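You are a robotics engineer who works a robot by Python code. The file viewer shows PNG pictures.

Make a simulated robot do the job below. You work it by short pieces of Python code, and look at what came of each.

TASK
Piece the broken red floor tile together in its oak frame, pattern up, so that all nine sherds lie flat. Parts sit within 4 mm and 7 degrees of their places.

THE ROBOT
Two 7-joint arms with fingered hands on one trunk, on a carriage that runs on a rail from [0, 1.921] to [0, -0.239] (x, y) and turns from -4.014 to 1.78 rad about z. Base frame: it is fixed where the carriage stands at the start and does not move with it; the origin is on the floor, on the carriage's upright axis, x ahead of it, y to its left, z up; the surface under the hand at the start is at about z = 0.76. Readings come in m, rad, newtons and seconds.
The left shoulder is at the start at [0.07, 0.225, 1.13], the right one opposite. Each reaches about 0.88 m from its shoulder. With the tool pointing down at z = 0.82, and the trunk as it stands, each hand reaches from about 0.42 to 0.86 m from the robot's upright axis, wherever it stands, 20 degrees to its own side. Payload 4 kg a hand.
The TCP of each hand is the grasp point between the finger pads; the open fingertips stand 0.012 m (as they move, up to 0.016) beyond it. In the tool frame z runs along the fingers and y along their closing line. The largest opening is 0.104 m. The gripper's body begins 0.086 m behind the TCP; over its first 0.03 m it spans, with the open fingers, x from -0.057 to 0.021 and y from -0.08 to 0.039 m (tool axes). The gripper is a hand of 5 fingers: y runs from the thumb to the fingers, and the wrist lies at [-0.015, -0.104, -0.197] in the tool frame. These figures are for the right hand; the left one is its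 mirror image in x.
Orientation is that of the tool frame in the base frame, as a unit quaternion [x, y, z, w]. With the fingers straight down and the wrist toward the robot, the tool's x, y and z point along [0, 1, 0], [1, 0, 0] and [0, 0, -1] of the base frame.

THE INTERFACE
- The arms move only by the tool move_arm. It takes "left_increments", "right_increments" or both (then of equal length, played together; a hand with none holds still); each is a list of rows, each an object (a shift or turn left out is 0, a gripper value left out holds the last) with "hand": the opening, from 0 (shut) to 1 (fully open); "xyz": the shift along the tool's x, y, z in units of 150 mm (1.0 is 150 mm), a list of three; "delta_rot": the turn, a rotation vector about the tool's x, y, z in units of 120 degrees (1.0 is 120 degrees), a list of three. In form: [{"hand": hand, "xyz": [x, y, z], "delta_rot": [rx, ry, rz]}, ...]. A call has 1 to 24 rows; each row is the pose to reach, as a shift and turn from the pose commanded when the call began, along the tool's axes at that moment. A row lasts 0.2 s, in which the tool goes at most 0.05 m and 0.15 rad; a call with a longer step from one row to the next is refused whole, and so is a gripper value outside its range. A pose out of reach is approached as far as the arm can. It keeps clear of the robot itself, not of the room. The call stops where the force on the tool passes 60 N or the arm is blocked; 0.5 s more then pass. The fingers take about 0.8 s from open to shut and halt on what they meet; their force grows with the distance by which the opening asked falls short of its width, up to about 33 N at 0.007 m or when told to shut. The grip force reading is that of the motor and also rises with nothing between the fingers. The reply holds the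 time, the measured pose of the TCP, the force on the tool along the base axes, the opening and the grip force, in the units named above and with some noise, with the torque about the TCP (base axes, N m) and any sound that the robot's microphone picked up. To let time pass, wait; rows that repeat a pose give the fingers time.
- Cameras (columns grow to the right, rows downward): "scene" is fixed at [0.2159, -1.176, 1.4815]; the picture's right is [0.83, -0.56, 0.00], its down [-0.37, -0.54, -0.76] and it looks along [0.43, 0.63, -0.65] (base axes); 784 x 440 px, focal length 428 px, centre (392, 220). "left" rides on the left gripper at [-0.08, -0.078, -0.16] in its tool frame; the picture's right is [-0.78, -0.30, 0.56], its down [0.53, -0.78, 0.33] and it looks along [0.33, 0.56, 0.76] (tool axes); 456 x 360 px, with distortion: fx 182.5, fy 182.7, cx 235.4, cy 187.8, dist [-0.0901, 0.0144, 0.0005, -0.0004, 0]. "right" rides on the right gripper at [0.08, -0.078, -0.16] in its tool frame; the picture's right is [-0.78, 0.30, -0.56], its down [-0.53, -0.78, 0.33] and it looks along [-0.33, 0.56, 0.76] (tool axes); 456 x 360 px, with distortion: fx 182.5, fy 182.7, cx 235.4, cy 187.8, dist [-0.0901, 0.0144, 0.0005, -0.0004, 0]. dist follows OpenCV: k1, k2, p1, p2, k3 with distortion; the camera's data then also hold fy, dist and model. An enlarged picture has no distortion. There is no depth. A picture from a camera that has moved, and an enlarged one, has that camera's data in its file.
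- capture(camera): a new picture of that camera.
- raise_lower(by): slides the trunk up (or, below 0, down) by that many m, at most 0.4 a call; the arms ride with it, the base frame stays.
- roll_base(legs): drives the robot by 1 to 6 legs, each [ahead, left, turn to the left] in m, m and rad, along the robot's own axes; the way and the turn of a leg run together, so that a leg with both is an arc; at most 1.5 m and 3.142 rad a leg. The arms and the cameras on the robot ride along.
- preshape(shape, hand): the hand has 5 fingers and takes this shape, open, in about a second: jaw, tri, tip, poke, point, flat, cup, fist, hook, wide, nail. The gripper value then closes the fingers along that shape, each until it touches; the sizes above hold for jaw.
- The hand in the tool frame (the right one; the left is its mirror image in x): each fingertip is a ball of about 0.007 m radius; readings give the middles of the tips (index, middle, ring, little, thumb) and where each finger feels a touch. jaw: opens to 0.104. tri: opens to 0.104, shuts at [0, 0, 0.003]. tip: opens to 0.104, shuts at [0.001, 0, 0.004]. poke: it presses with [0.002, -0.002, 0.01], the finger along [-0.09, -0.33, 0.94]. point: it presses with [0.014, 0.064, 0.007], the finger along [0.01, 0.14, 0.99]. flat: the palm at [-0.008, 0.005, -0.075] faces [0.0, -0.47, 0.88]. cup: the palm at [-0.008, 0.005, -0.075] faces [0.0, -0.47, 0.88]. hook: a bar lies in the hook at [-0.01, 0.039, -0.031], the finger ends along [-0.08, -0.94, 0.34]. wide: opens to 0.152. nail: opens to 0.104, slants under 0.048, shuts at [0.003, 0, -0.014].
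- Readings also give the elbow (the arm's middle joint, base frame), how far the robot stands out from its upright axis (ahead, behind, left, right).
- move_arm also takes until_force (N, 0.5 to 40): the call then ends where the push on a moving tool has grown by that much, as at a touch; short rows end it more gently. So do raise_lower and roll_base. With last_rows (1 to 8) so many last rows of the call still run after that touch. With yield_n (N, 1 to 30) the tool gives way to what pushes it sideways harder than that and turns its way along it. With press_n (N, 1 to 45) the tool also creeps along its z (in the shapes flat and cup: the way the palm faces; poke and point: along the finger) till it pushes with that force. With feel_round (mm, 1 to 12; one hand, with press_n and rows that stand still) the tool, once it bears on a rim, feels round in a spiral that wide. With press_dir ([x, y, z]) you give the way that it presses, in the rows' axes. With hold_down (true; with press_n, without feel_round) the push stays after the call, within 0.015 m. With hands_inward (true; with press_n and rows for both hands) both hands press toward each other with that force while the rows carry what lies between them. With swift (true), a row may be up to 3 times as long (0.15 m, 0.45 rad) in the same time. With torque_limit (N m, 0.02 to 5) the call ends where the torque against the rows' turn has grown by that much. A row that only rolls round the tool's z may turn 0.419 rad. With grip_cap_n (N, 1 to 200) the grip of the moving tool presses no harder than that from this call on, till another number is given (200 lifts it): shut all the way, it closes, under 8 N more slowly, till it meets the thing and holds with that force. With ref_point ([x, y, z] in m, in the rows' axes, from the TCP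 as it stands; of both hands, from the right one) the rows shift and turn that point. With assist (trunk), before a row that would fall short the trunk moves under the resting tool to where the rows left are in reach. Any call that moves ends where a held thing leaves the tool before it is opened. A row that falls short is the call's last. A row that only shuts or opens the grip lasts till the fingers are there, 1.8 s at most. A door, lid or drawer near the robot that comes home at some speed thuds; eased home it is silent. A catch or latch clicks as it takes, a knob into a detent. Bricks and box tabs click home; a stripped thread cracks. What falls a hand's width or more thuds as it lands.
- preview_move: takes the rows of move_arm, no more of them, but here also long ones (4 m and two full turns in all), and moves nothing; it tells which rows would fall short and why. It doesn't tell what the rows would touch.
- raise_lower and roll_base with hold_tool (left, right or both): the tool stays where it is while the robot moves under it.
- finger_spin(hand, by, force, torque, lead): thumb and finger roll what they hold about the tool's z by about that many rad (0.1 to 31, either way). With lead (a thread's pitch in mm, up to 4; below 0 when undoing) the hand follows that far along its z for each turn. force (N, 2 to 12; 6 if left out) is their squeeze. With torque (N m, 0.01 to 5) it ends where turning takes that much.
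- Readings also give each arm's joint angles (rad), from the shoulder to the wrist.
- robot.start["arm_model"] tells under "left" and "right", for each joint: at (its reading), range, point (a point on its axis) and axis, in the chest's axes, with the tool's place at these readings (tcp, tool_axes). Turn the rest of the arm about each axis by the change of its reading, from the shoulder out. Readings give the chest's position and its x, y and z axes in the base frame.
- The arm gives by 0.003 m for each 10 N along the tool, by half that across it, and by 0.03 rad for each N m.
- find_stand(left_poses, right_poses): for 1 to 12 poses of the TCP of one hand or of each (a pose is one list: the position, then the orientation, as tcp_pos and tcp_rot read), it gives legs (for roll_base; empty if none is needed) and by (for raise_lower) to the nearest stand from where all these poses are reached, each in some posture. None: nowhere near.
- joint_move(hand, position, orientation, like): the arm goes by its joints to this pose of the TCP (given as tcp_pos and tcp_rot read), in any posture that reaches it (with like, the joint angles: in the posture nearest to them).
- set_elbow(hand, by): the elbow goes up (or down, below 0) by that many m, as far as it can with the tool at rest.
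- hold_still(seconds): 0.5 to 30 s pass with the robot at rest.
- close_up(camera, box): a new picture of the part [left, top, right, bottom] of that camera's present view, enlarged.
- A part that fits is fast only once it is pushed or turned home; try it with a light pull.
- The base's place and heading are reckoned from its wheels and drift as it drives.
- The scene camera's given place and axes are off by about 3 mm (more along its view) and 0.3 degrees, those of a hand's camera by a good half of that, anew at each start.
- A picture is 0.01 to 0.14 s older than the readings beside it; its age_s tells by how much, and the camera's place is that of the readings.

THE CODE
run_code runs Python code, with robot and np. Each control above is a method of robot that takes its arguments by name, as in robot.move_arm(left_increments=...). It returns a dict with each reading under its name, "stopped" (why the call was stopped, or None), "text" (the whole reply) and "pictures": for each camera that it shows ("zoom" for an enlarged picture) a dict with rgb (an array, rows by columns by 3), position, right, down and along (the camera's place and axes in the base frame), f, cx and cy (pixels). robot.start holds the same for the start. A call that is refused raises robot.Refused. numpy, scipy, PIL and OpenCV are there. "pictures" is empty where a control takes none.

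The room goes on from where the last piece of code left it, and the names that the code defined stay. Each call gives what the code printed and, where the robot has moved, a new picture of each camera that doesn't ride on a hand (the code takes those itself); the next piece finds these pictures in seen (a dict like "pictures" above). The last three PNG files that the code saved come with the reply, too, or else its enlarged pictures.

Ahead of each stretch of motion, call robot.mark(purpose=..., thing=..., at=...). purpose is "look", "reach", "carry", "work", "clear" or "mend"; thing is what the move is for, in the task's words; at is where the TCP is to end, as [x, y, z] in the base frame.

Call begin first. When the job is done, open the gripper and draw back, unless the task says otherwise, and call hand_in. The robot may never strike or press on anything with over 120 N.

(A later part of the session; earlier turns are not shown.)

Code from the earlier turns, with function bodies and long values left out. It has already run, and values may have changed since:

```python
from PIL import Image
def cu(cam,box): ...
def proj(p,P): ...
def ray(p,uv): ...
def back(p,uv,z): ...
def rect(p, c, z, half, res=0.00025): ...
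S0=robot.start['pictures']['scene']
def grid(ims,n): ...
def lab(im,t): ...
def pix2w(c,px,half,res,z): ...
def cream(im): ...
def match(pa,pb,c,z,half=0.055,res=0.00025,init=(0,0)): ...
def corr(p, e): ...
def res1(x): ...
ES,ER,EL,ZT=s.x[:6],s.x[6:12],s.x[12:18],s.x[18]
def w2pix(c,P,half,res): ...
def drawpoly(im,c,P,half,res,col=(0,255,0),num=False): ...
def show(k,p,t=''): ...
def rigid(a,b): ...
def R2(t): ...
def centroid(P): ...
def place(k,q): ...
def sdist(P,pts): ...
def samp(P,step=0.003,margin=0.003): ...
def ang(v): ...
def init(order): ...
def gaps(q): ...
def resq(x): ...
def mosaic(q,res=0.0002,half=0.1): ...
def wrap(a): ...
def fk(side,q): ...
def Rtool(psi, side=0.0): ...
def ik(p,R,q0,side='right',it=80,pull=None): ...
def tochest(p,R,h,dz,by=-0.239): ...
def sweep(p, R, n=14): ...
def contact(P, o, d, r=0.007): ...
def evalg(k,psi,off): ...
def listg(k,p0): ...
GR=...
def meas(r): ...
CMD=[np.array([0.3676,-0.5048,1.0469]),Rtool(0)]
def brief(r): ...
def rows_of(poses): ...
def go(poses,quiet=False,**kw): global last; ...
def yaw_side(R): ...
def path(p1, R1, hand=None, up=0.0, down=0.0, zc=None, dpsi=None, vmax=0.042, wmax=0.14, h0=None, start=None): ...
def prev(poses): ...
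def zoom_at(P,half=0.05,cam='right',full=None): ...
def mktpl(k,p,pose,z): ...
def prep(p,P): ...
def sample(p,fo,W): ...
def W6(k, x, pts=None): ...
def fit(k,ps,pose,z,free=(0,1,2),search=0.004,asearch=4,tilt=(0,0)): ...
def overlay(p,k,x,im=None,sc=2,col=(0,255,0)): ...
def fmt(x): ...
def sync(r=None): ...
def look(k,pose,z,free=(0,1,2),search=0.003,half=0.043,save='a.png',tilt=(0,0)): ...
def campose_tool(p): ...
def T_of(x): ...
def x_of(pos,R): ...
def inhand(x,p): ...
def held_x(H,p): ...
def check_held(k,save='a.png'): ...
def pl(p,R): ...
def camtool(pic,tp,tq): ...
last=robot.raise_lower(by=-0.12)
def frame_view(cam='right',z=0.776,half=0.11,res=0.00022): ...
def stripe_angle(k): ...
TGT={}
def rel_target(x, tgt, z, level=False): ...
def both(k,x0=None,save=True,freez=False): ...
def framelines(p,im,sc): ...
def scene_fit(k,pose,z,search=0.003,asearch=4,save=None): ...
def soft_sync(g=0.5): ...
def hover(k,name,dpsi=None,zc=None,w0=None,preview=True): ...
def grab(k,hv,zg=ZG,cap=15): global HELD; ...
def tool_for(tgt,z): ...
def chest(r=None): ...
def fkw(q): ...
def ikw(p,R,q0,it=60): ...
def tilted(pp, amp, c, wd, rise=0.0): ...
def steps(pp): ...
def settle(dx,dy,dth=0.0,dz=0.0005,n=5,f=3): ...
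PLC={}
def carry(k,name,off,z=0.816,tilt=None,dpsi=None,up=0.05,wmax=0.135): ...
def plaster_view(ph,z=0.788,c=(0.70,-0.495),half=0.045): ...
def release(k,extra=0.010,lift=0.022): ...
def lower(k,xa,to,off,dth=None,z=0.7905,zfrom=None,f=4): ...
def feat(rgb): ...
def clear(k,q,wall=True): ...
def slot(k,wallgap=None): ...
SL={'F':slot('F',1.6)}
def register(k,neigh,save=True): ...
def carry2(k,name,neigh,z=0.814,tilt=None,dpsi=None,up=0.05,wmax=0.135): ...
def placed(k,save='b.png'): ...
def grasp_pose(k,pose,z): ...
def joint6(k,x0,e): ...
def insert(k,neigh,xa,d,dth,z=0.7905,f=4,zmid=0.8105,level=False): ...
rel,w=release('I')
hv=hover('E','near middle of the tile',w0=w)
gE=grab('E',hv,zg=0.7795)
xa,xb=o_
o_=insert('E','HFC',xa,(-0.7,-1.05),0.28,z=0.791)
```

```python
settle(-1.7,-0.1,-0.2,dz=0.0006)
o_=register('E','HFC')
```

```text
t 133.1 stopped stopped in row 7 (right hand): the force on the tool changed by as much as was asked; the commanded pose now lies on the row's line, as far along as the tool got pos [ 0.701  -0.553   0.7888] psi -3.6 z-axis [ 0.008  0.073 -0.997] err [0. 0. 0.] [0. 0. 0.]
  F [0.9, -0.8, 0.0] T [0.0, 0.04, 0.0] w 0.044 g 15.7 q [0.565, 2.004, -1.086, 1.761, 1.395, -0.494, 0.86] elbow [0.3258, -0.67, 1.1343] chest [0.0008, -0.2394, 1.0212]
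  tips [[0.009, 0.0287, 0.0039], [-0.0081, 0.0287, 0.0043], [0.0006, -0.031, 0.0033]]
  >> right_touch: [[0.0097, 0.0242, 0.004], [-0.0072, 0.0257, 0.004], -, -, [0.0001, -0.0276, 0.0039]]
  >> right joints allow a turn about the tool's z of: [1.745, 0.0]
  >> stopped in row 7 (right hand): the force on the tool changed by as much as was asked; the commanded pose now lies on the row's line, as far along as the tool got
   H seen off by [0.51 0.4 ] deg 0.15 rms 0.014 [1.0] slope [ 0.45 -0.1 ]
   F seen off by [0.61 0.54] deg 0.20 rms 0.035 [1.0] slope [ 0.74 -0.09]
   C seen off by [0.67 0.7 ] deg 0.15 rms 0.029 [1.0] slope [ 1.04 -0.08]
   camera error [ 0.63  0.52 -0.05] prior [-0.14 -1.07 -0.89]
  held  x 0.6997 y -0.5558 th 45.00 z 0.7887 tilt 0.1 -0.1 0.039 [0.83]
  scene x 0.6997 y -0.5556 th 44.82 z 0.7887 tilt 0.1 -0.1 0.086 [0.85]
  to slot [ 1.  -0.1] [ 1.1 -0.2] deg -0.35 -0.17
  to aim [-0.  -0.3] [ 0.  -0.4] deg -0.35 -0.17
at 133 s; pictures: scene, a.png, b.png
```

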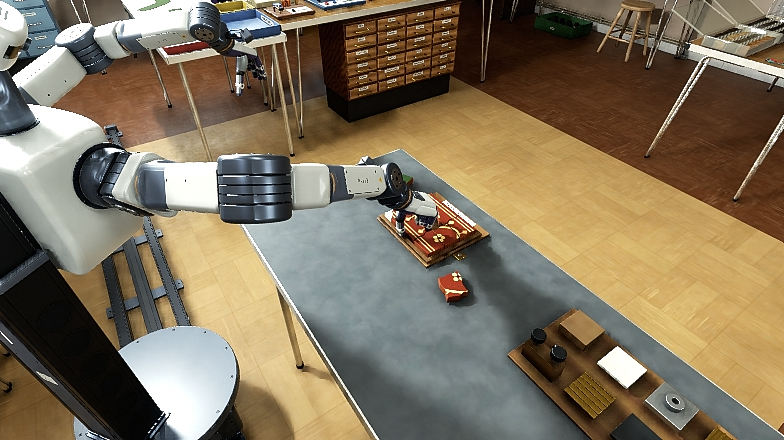

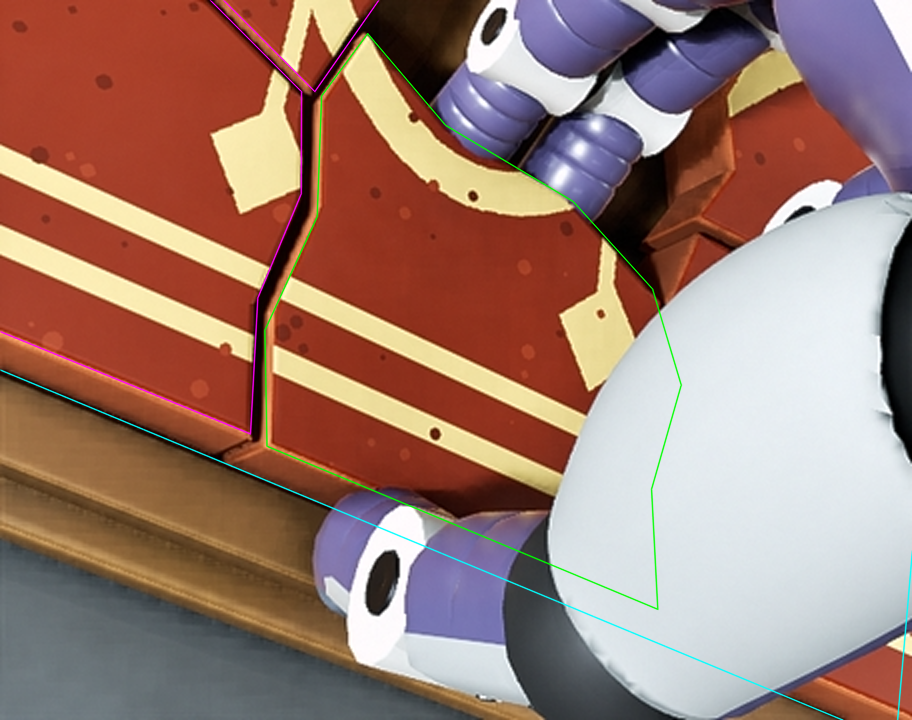

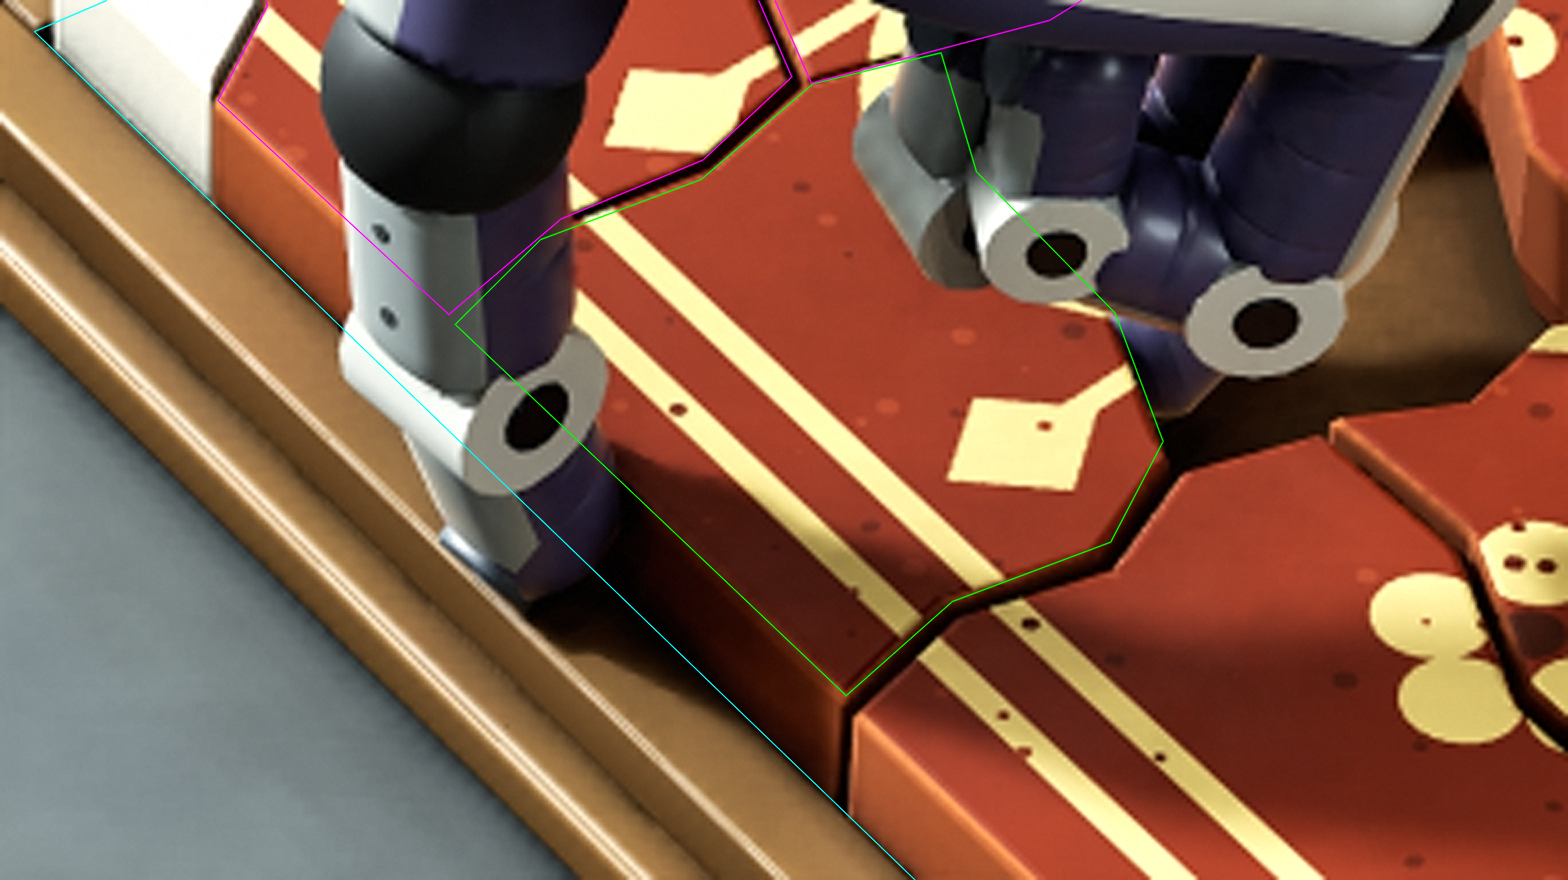

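```python
for off in (0.002,0.003,0.004): print(off,[np.round(np.array(v)*[1000,1],1) for v in evalg('G',np.radians(-24),off)])
GR['G']=(-24,0.0035,1,48.4)
rel,w=release('E'); go(rel); soft_sync(0.3)
hv=hover('G','centre of the tile',w0=w)
if hv:
    for k in 'CAHBFDIE':
        try: placed(k,'b.png' if k=='E' else None)
        except Exception as ex: print(k,'hidden')
```

```text
0.002 [array([33.2,  3. ]), array([28.9, -5.4]), array([29.8, 16.7])]
0.003 [array([33.3,  2.3]), array([29. , -5.4]), array([29.5, 16.7])]
0.004 [array([33.3,  2.3]), array([29.1, -5.4]), array([29.2, 16.7])]
t 135.3 stopped None pos [ 0.701  -0.5534  0.8094] psi -4.1 z-axis [ 0.008  0.073 -0.997] err [ 0.  -0.4 -1.4] [ 0.    0.02 -0.49]
  F [0.0, 0.4, -0.1] T [-0.01, 0.02, -0.03] w 0.0598 g 0.1 q [0.576, 2.035, -1.049, 1.773, 1.449, -0.536, 0.826] elbow [0.3184, -0.67, 1.1431] chest [0.0009, -0.2394, 1.0212]
  tips [[0.0092, 0.0367, 0.0042], [-0.0083, 0.0379, 0.0042], [-0.0001, -0.0406, 0.0033]]
  >> right joints allow a turn about the tool's z of: [1.571, 0.0]
t 137.3 stopped None pos [ 0.6667 -0.7383  0.8052] psi -27.7 z-axis [-0.009 -0.017 -1.   ] err [-0.4  0.   0. ] [-0.08  0.02  0.14]
  F [0.4, 1.3, -0.1] T [0.01, -0.02, 0.03] w 0.0651 g 0.0 q [0.592, 2.142, -1.311, 1.569, 1.517, -0.497, 0.911] elbow [0.2898, -0.6733, 1.1602] chest [0.0007, -0.2394, 1.0212]
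  tips [[0.0085, 0.0403, 0.0036], [-0.0077, 0.0401, 0.0038], [-0.0004, -0.0406, 0.0032]]
  >> right joints allow a turn about the tool's z of: [1.745, -0.175]
G hand: x 0.6694 y -0.7431 th 0.02 z 0.7800 tilt 0.0 0.0 rms 0.028 [1.0]
  scene: x 0.6672 y -0.7424 th -0.07 z 0.7800 tilt 0.0 0.0 0.024 [0.91]  model [ 0.6672 -0.7423  0.    ]
  delta mm [  1.   -0.8 -26.6] cam [  79.6  -77.  -160.8] cam-cmd [1.4 0.  0.6]
C hidden [0.48] 0.02722313441336155
A placed x 0.8010 y -0.6143 th -146.78 z 0.7880 tilt 0.0 0.0 0.092 [0.98] from nominal [ 1.  -0.2] -0.2
H hidden [0.0] nan
B hidden [0.09] 0.3655305504798889
F hidden [0.0] nan
D hidden [0.15] 0.32818928360939026
I placed x 0.7993 y -0.5550 th -193.27 z 0.7880 tilt 0.0 0.0 0.02 [1.0] from nominal [0.2 0.4] -0.2
E hidden [0.0] nan
at 137 s; pictures: scene, a.png, b.png
```

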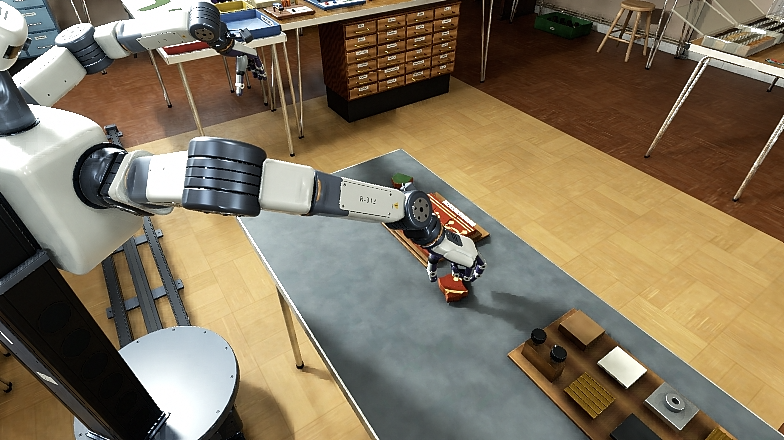

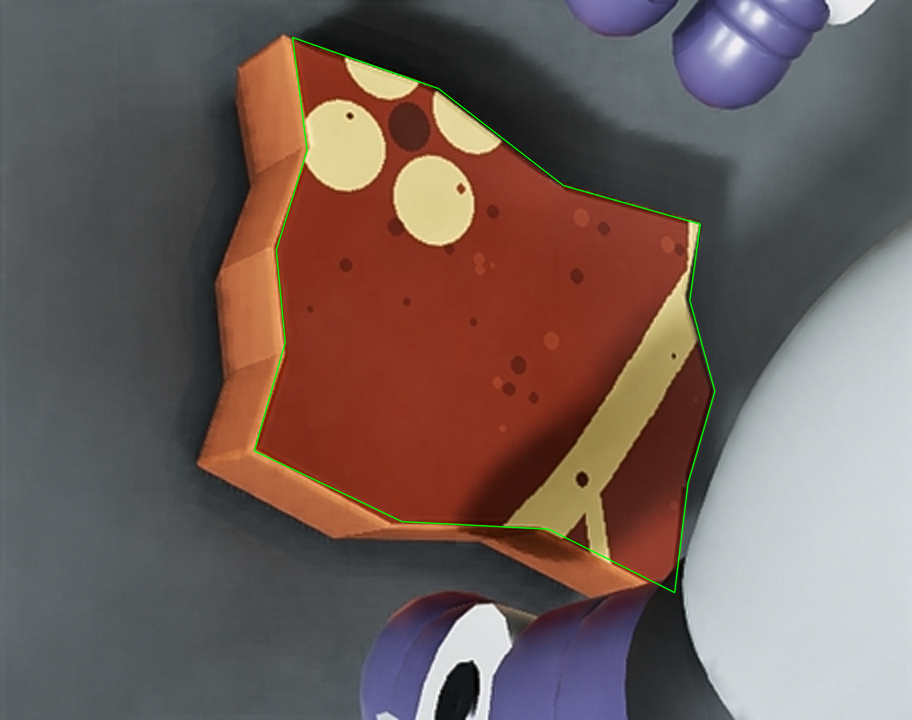

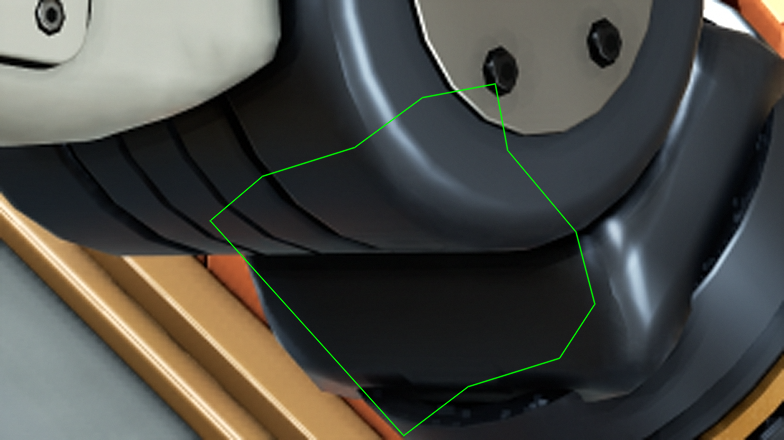

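```python
f=robot.capture(camera='right')['pictures']['right']
for j in 'HBFDIE':
    try:
        q0=PLC.get(j,np.array([0.6997,-0.5557,np.radians(44.9)]))
        p=corr(zoom_at([*q0[:2],0.788],0.042,full=f),ER); x,e,o=fit(j,p,q0,0.788,search=0.003,asearch=0)
        print(j,fmt(x),np.round((x[:2]-q0[:2])*1000,2),round(np.degrees(wrap(x[2]-q0[2])),2),round(e,3),o)
    except Exception as ex: print(j,'not seen')
pf,im=frame_view(z=0.788); Image.fromarray(im).save('a.png')
```

```text
H not seen
B x 0.7030 y -0.6160 th 132.55 z 0.7880 tilt 0.0 0.0 [2.09 0.07] 0.06 0.066 [1.0]
F not seen
D x 0.7540 y -0.6165 th -0.47 z 0.7880 tilt 0.0 0.0 [2.62 0.05] 0.29 0.035 [1.0]
I x 0.8021 y -0.5546 th -193.21 z 0.7880 tilt 0.0 0.0 [2.83 0.43] 0.06 0.024 [0.92]
E x 0.7018 y -0.5552 th 45.00 z 0.7880 tilt 0.0 0.0 [2.09 0.48] 0.1 0.04 [0.51]
at 137 s; pictures: a.png
```

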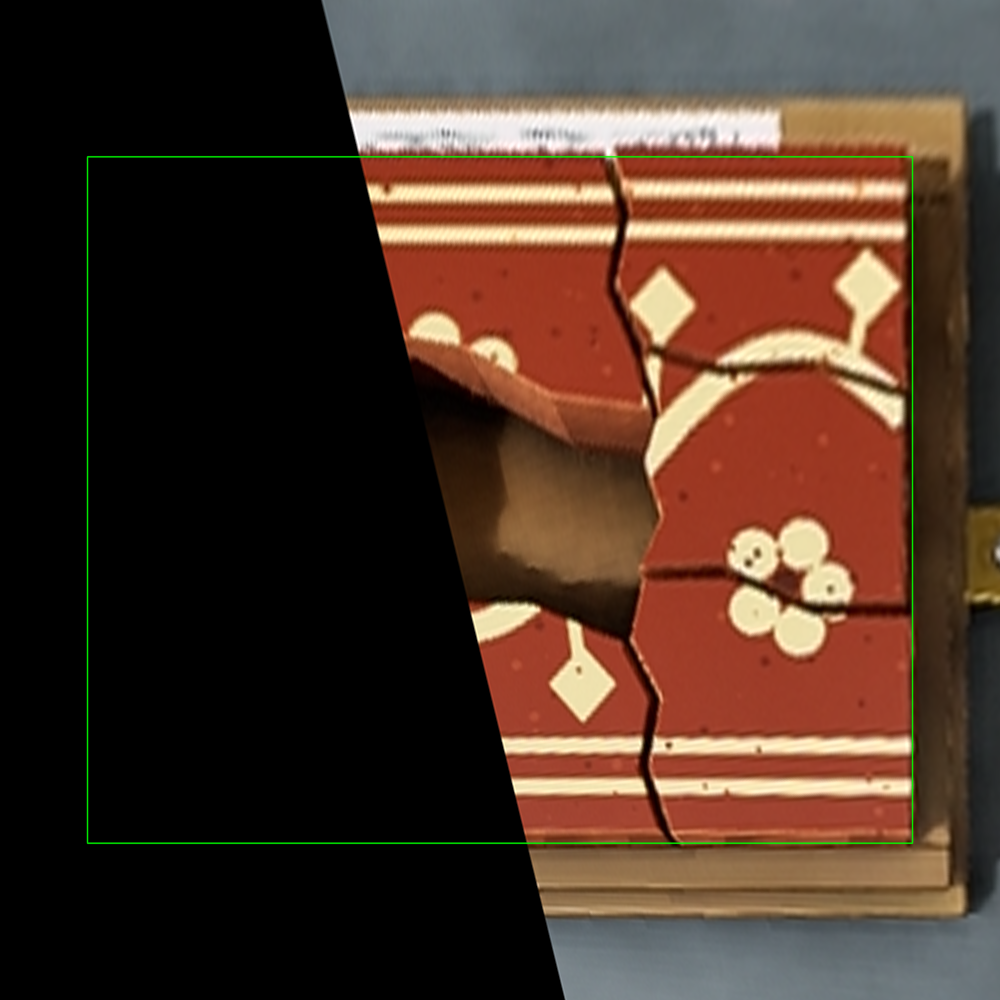

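```python
PLC['E']=np.array([0.6997,-0.5556,np.radians(44.95)])
SL['G']=slot('G'); TGT['G']=SL['G']
gG=grab('G',hv,zg=0.7808)
```

```text
G slot from nominal [-0.05  0.13] 0.43 {'C': np.float64(1.15), 'B': np.float64(3.38), 'F': np.float64(0.62), 'D': np.float64(0.59), 'I': np.float64(1.09), 'E': np.float64(1.14)}
t 140.2 stopped None pos [ 0.667  -0.7381  0.7801] psi -28.2 z-axis [-0.005 -0.019 -1.   ] err [-0.8  1.  -0.5] [-0.35 -0.3  -0.27]
  F [0.4, 0.3, 0.6] T [-0.04, 0.0, 0.0] w 0.0422 g 15.2 q [0.574, 2.101, -1.344, 1.56, 1.438, -0.457, 1.002] elbow [0.3017, -0.6727, 1.1528] chest [0.0009, -0.2394, 1.0212]
  tips [[0.0095, 0.0282, 0.004], [-0.0089, 0.0288, 0.0039], [0.0002, -0.03, 0.0033]]
  >> right_mean force: [0.24, 0.01, 0.01]
  >> right_touch: [[0.009, 0.0237, 0.0036], [-0.0096, 0.0242, 0.0038], -, -, [0.0013, -0.0248, 0.0031]]
  >> right joints allow a turn about the tool's z of: [1.92, 0.0]
G hand: x 0.6683 y -0.7423 th -2.72 z 0.7800 tilt 0.0 0.0 rms 0.050 [0.87]
  6dof x 0.6678 y -0.7406 th -2.70 z 0.7824 tilt 0.4 0.3 0.018
  held [-3.5  1.7  1. ] 6dof [-2.8  1.  -0.3] cam [  79.7  -76.7 -162.4]
at 140 s; pictures: scene, a.png
```

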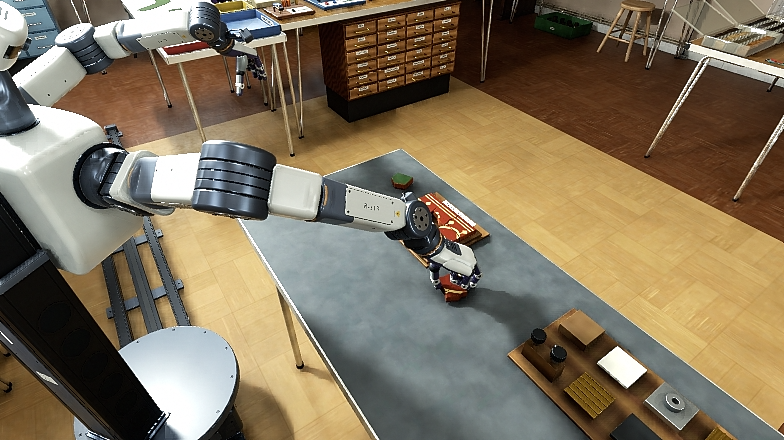

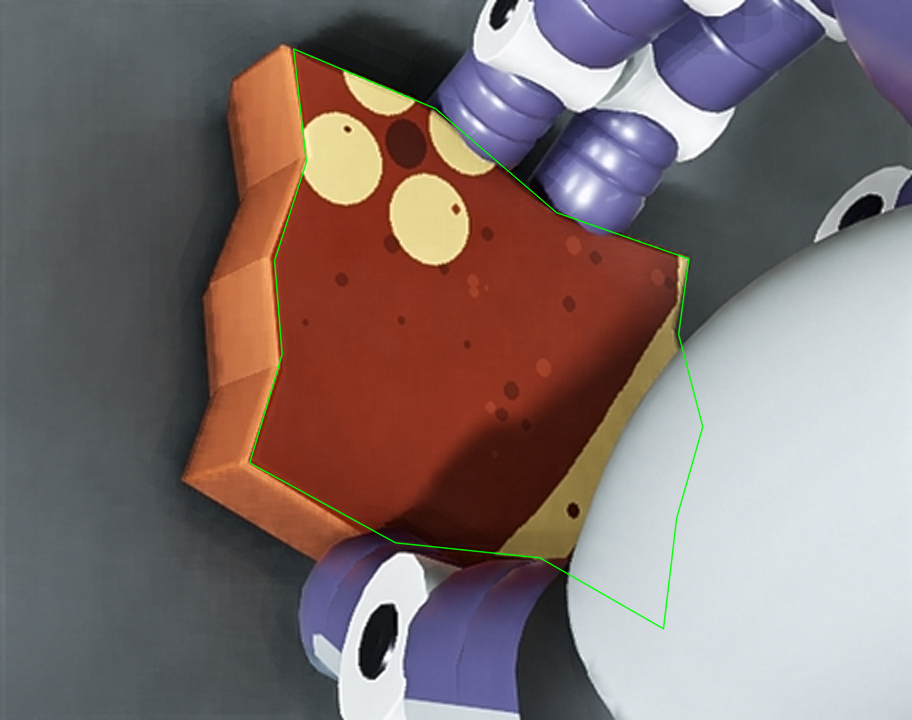

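```python
x,p=gG
x,e,o=fit('G',corr(p,ER),x[:3],0.7823,search=0); HELD=inhand(x,p); print(np.round(HELD[0]*1000,1),e)
o_=carry2('G','centre of the tile','HFCE',z=0.8135,up=0.055)
```

```text
[-2.8  1.  -0.3] 0.019201025366783142
9 (np.float64(0.03598116488779143), 0.02046304135226886)
t 142.4 stopped None pos [ 0.7498 -0.5528  0.8129] psi -21.9 z-axis [-0.004 -0.019 -1.   ] err [-0.8  0.9 -0.2] [-0.07  0.   -0.55]
  F [-0.2, -0.1, -2.0] T [0.0, -0.01, -0.02] w 0.0422 g 15.3 q [0.332, 1.864, -0.667, 1.632, 1.197, -0.92, 1.194] elbow [0.3747, -0.6551, 1.1093] chest [-0.0003, -0.2398, 1.0213]
  tips [[0.009, 0.0293, 0.0044], [-0.0082, 0.0285, 0.0038], [0.0002, -0.03, 0.0033]]
  >> right_touch: [[0.0083, 0.0242, 0.0031], [-0.0104, 0.0239, 0.0042], -, -, [0.0027, -0.0248, 0.0033]]
  >> right joints allow a turn about the tool's z of: [1.047, -2.094]
   H seen off by [-0.77  0.27] deg 0.11 rms 0.027 [1.0] slope [-0.04 -0.27]
   F seen off by [-0.38  0.35] deg 0.21 rms 0.040 [1.0] slope [ 0.22 -0.26]
   C seen off by [-0.14  0.49] deg 0.15 rms 0.025 [1.0] slope [ 0.49 -0.26]
   E seen off by [-0.65  0.04] deg 0.37 rms 0.040 [0.8] slope [-0.05 -0.59]
   camera error [-0.62  0.59  0.88] prior [ 0.1  -0.83  0.78]
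  held  x 0.7513 y -0.5557 th 3.42 z 0.8128 tilt -0.1 -0.0 0.022 [0.87]
  scene x 0.7511 y -0.5565 th 2.98 z 0.8128 tilt -0.1 -0.0 0.075 [0.88]
  to slot [-0.8 -1.1] [-0.6 -0.2] deg 0.89 1.33
  to aim [-0.8 -1.1] [-0.6 -0.2] deg 0.89 1.33
at 142 s; pictures: scene, a.png, b.png
```

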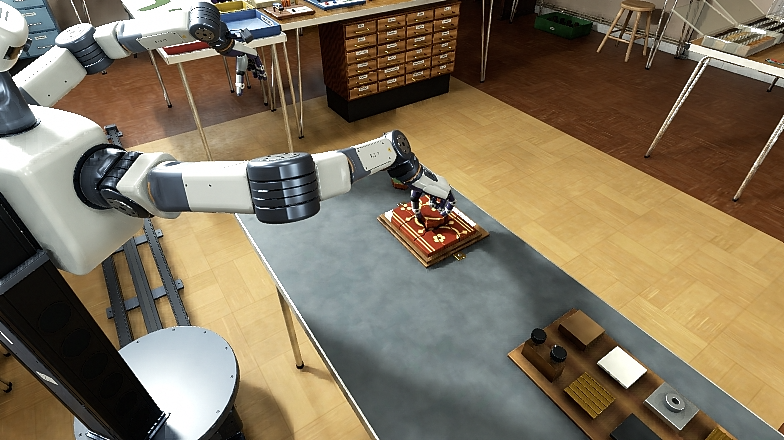

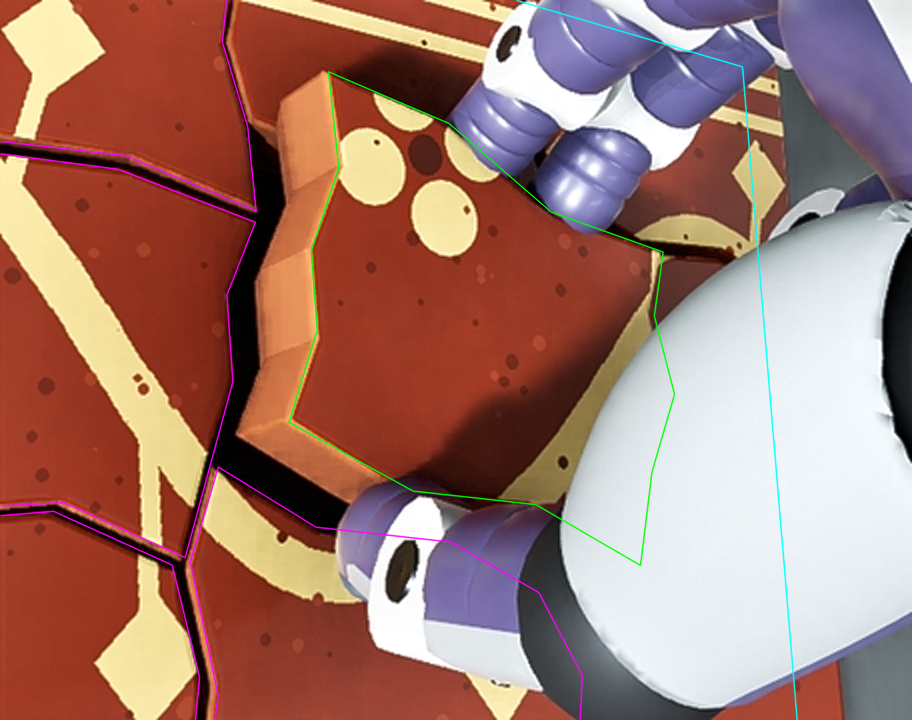

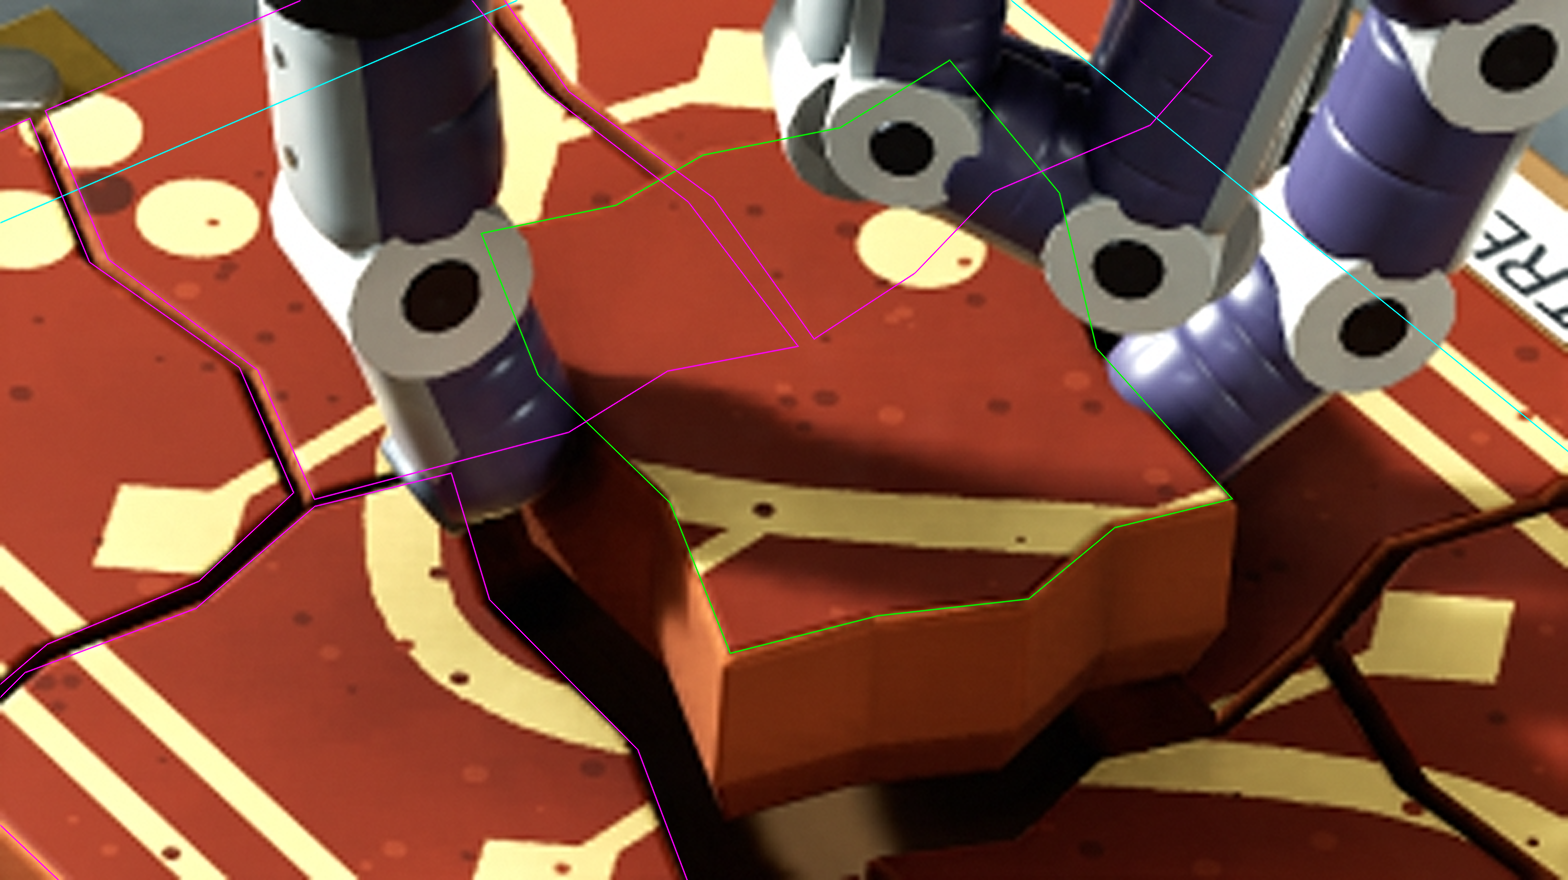

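```python
xj=joint6('G',o_[0],(-0.62,0.59,0.88))
```

```text
joint x 0.7515 y -0.5561 th 3.37 z 0.8123 tilt 0.3 0.3 0.056 [0.87, 0.88] to slot [-1.  -0.7] 0.94
hand x 0.7514 y -0.5560 th 3.27 z 0.8123 tilt 0.5 0.5 0.017 [0.87]
scene x 0.7515 y -0.5561 th 3.13 z 0.8123 tilt 0.3 0.1 0.075 [0.88]
at 142 s; pictures: a.png, b.png
```

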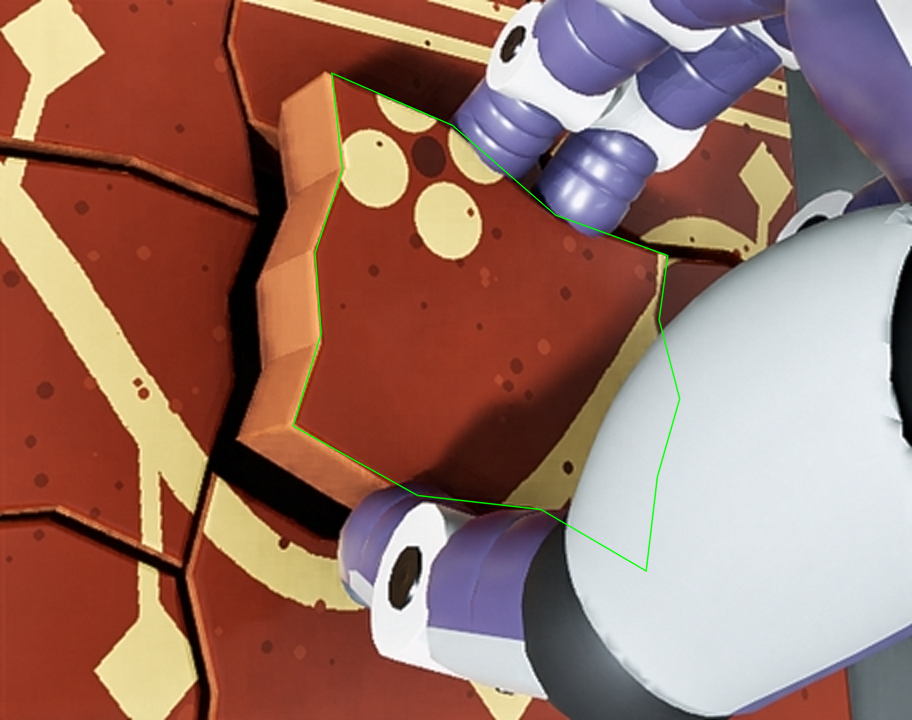

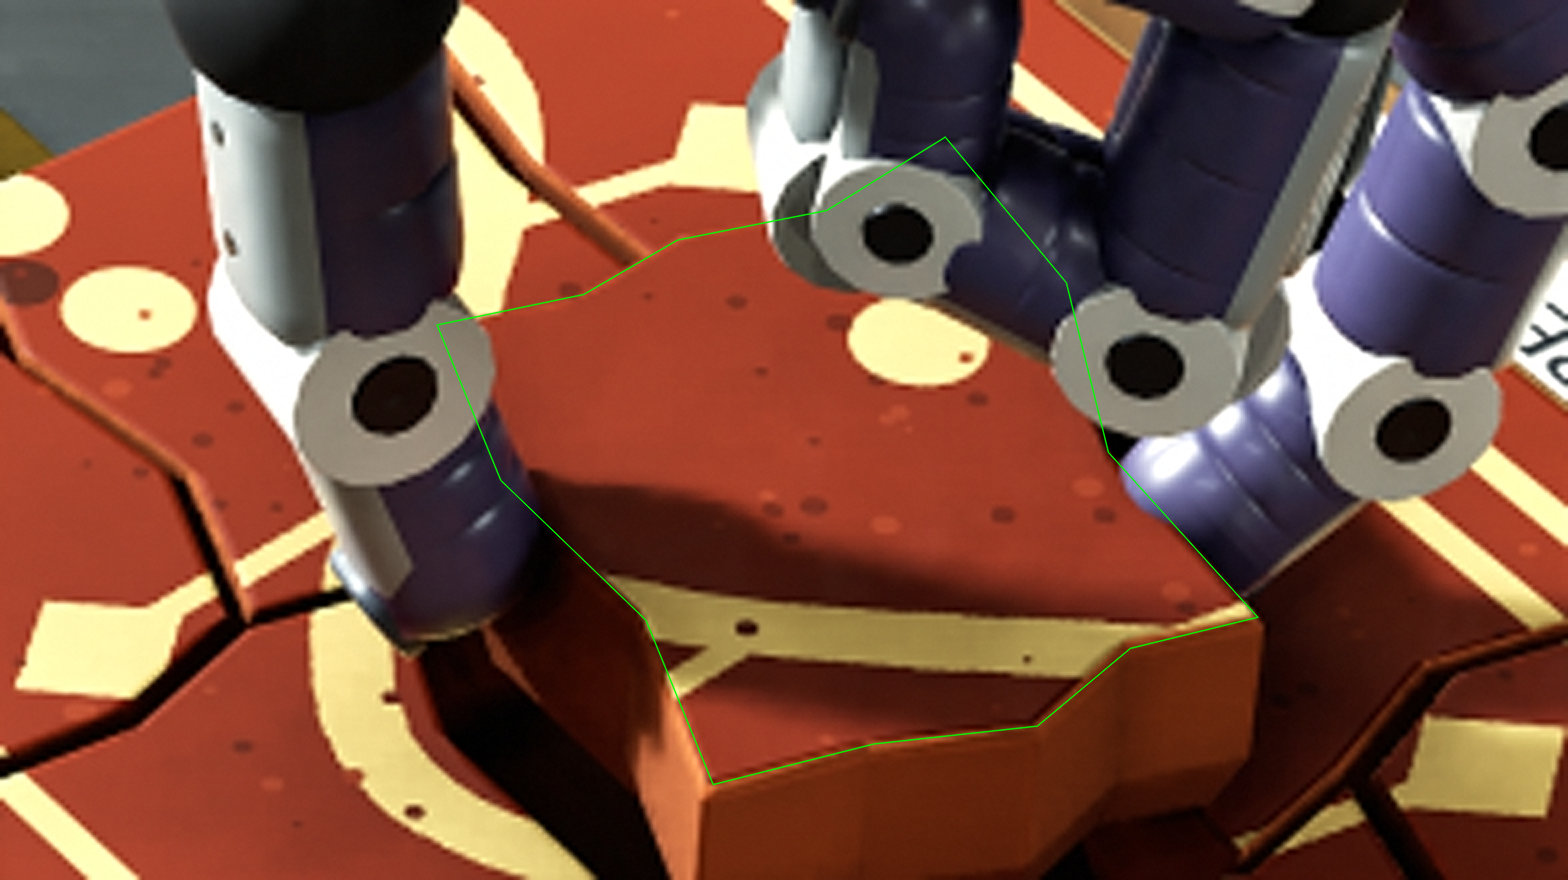

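```python
tg=np.array([xj[0]-0.0010,xj[1]-0.0007,xj[2]+np.radians(0.95)])
pa,Ra=rel_target(xj,tg,0.8100)
pp=[(CMD[0]+(pa-CMD[0])*[0.8,0.8,0.4],Ra,None),(pa,Ra,None)]+[(pa-[0,0,d],Ra,None) for d in (0.002,0.004,0.006,0.008,0.0095,0.0105,0.0115,0.0125,0.0135)]
go(pp,until_force=3.5)
o_=register('G','HFCE')
```

```text
t 145.3 stopped stopped in row 11 (right hand): the force on the tool changed by as much as was asked; the commanded pose now lies on the row's line, as far along as the tool got pos [ 0.7505 -0.5544  0.8004] psi -20.9 z-axis [-0.005 -0.018 -1.   ] err [0. 0. 0.] [0. 0. 0.]
  F [0.0, 0.1, 0.2] T [0.05, 0.01, 0.02] w 0.0416 g 14.9 q [0.332, 1.855, -0.698, 1.63, 1.183, -0.881, 1.197] elbow [0.3722, -0.6527, 1.1015] chest [-0.0004, -0.2395, 1.0212]
  tips [[0.0093, 0.0285, 0.0039], [-0.0082, 0.0285, 0.0038], [0.0002, -0.03, 0.0033]]
  >> right_touch: [[0.0099, 0.023, 0.0048], [-0.0092, 0.0242, 0.0035], -, -, [0.0024, -0.0261, 0.004]]
  >> right joints allow a turn about the tool's z of: [1.222, -2.094]
  >> stopped in row 11 (right hand): the force on the tool changed by as much as was asked; the commanded pose now lies on the row's line, as far along as the tool got
   H seen off by [-0.41 -1.33] deg 0.05 rms 0.064 [1.0] slope [-0.03 -0.27]
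   F seen off by [ 0.77 -1.26] deg 0.22 rms 0.058 [1.0] slope [ 0.25 -0.26]
   C seen off by [ 1.87 -1.03] deg 0.19 rms 0.052 [1.0] slope [ 0.53 -0.26]
   E seen off by [-0.34 -2.55] deg 0.33 rms 0.053 [0.74] slope [-0.04 -0.61]
   camera error [-0.15 -0.32  3.47] prior [-1.09 -0.83  2.85]
  held  x 0.7502 y -0.5567 th 5.07 z 0.7999 tilt -0.0 -0.0 0.02 [0.87]
  scene x 0.7498 y -0.5575 th 5.09 z 0.7999 tilt -0.0 -0.0 0.105 [0.89]
  to slot [ 0.2 -0. ] [0.7 0.7] deg -0.76 -0.78
  to aim [ 0.2 -0. ] [0.7 0.7] deg -0.76 -0.78
at 145 s; pictures: scene, a.png, b.png
```

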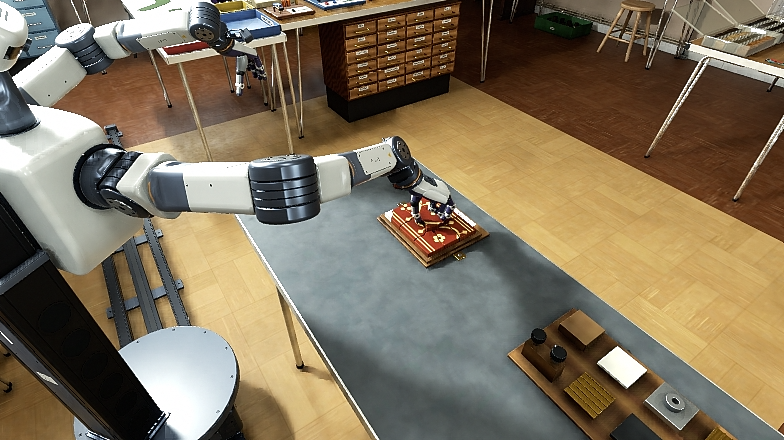

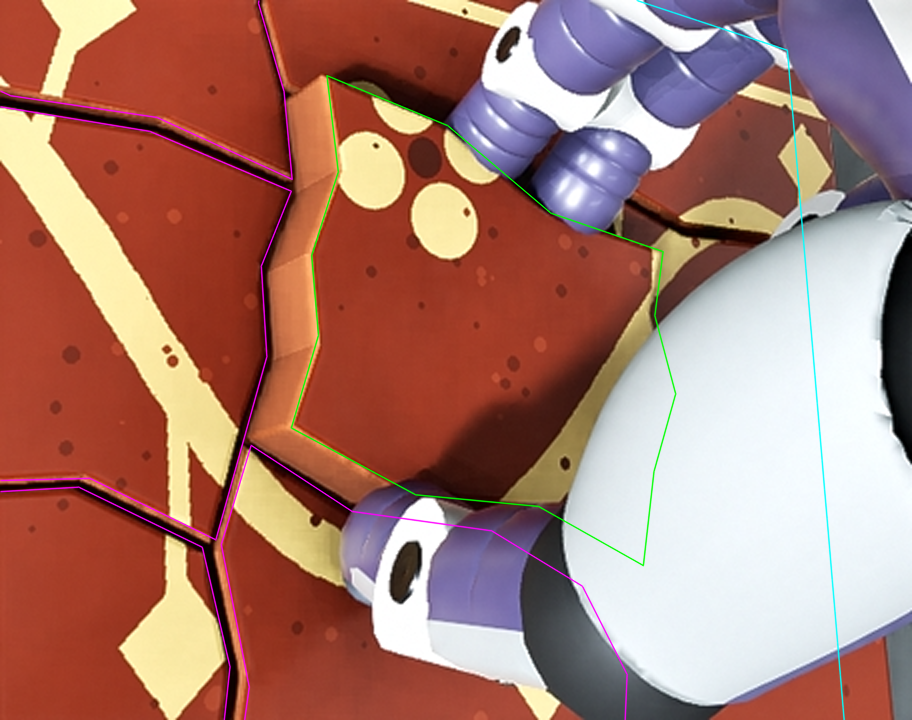

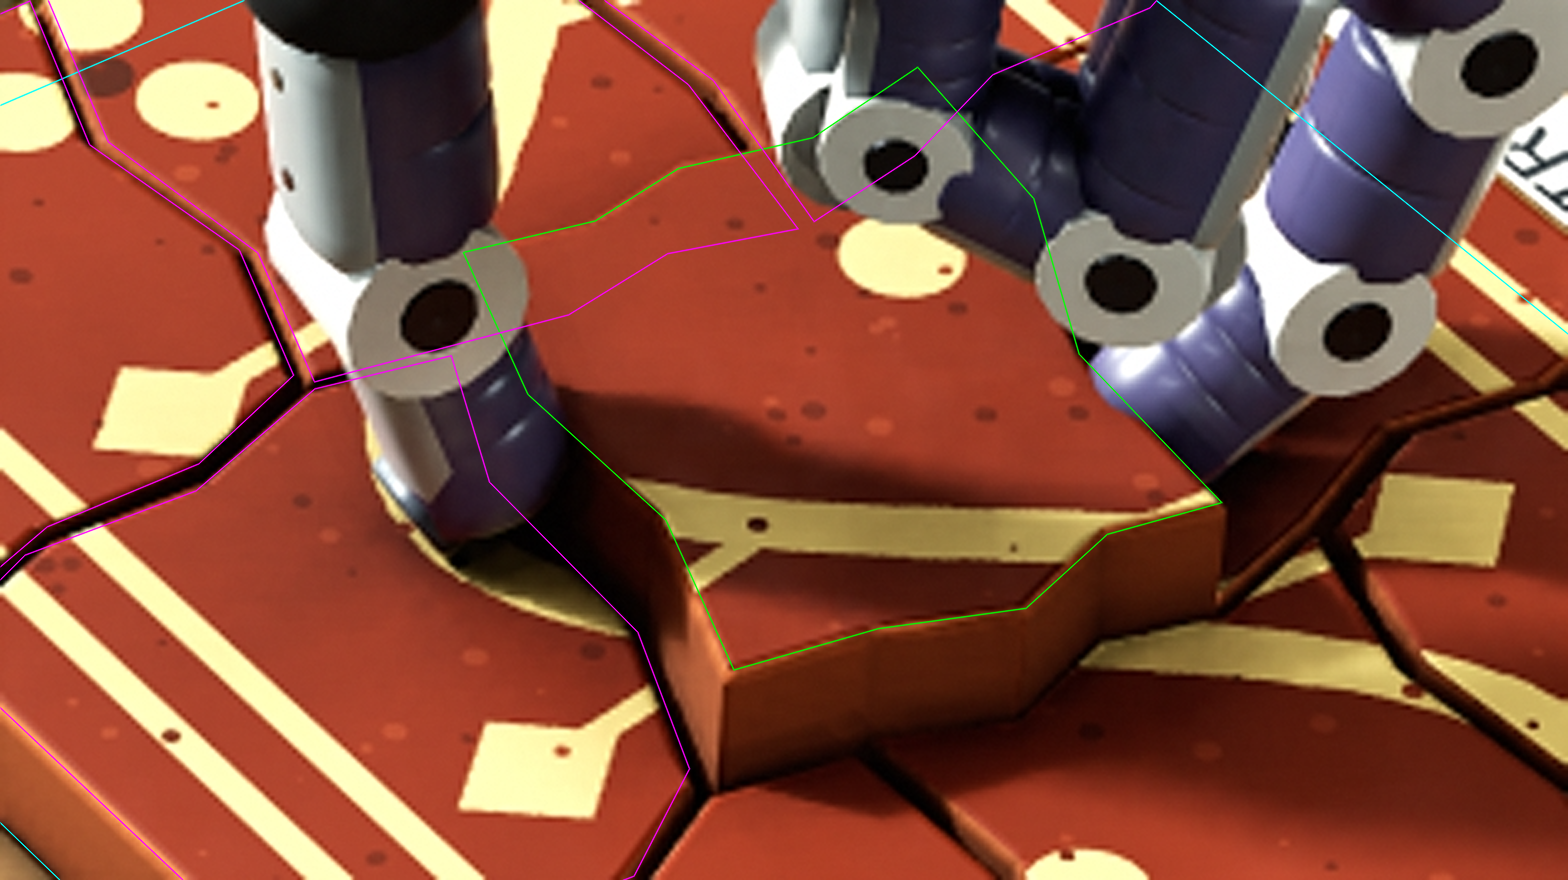

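```python
w=(48.4+10)/104; w0=last['right_gripper_width']; p0,R0_=CMD[0].copy(),CMD[1]
robot.mark(purpose='clear',thing='red sherd (centre of the tile)',at=[float(v) for v in p0+[0,0,0.03]])
go([(p0+[0,0,0.0004],R0_,(w0+0.006)/0.104),(p0+[0,0,0.0006],R0_,w),(p0+[0,0,0.0008],R0_,w),(p0+[0,0,0.008],R0_,w),(p0+[0,0,0.03],R0_,w)])
x,e,o=scene_fit('G',SL['G'],0.788); print(fmt(x),e,o)
zs=zoom_at([0.75,-0.555,0.788],0.11,'scene',S0); Image.fromarray(zs['rgb']).resize((1568,880),Image.LANCZOS).save('b.png')
f=robot.capture(camera='right')['pictures']['right']; p=zoom_at([0.75,-0.555,0.788],0.06,full=f); Image.fromarray(p['rgb']).resize((912,720),Image.LANCZOS).save('a.png')
```

```text
t 147.4 stopped None pos [ 0.7475 -0.5554  0.829 ] psi -20.9 z-axis [-0.005 -0.018 -1.   ] err [-3.  -1.  -1.4] [0. 0. 0.]
  F [-0.1, 0.5, 0.0] T [0.01, -0.02, -0.03] w 0.0583 g 0.0 q [0.353, 1.894, -0.667, 1.635, 1.243, -0.92, 1.145] elbow [0.3674, -0.6542, 1.1157] chest [-0.0003, -0.2395, 1.0212]
  tips [[0.0092, 0.0357, 0.0033], [-0.0076, 0.0354, 0.0041], [-0.0002, -0.0371, 0.003]]
  >> right joints allow a turn about the tool's z of: [1.047, -2.094]
x 0.7504 y -0.5569 th 3.32 z 0.7880 tilt 0.0 0.0 0.021887393668293953 [1.0]
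at 147 s; pictures: scene, b.png, a.png
```

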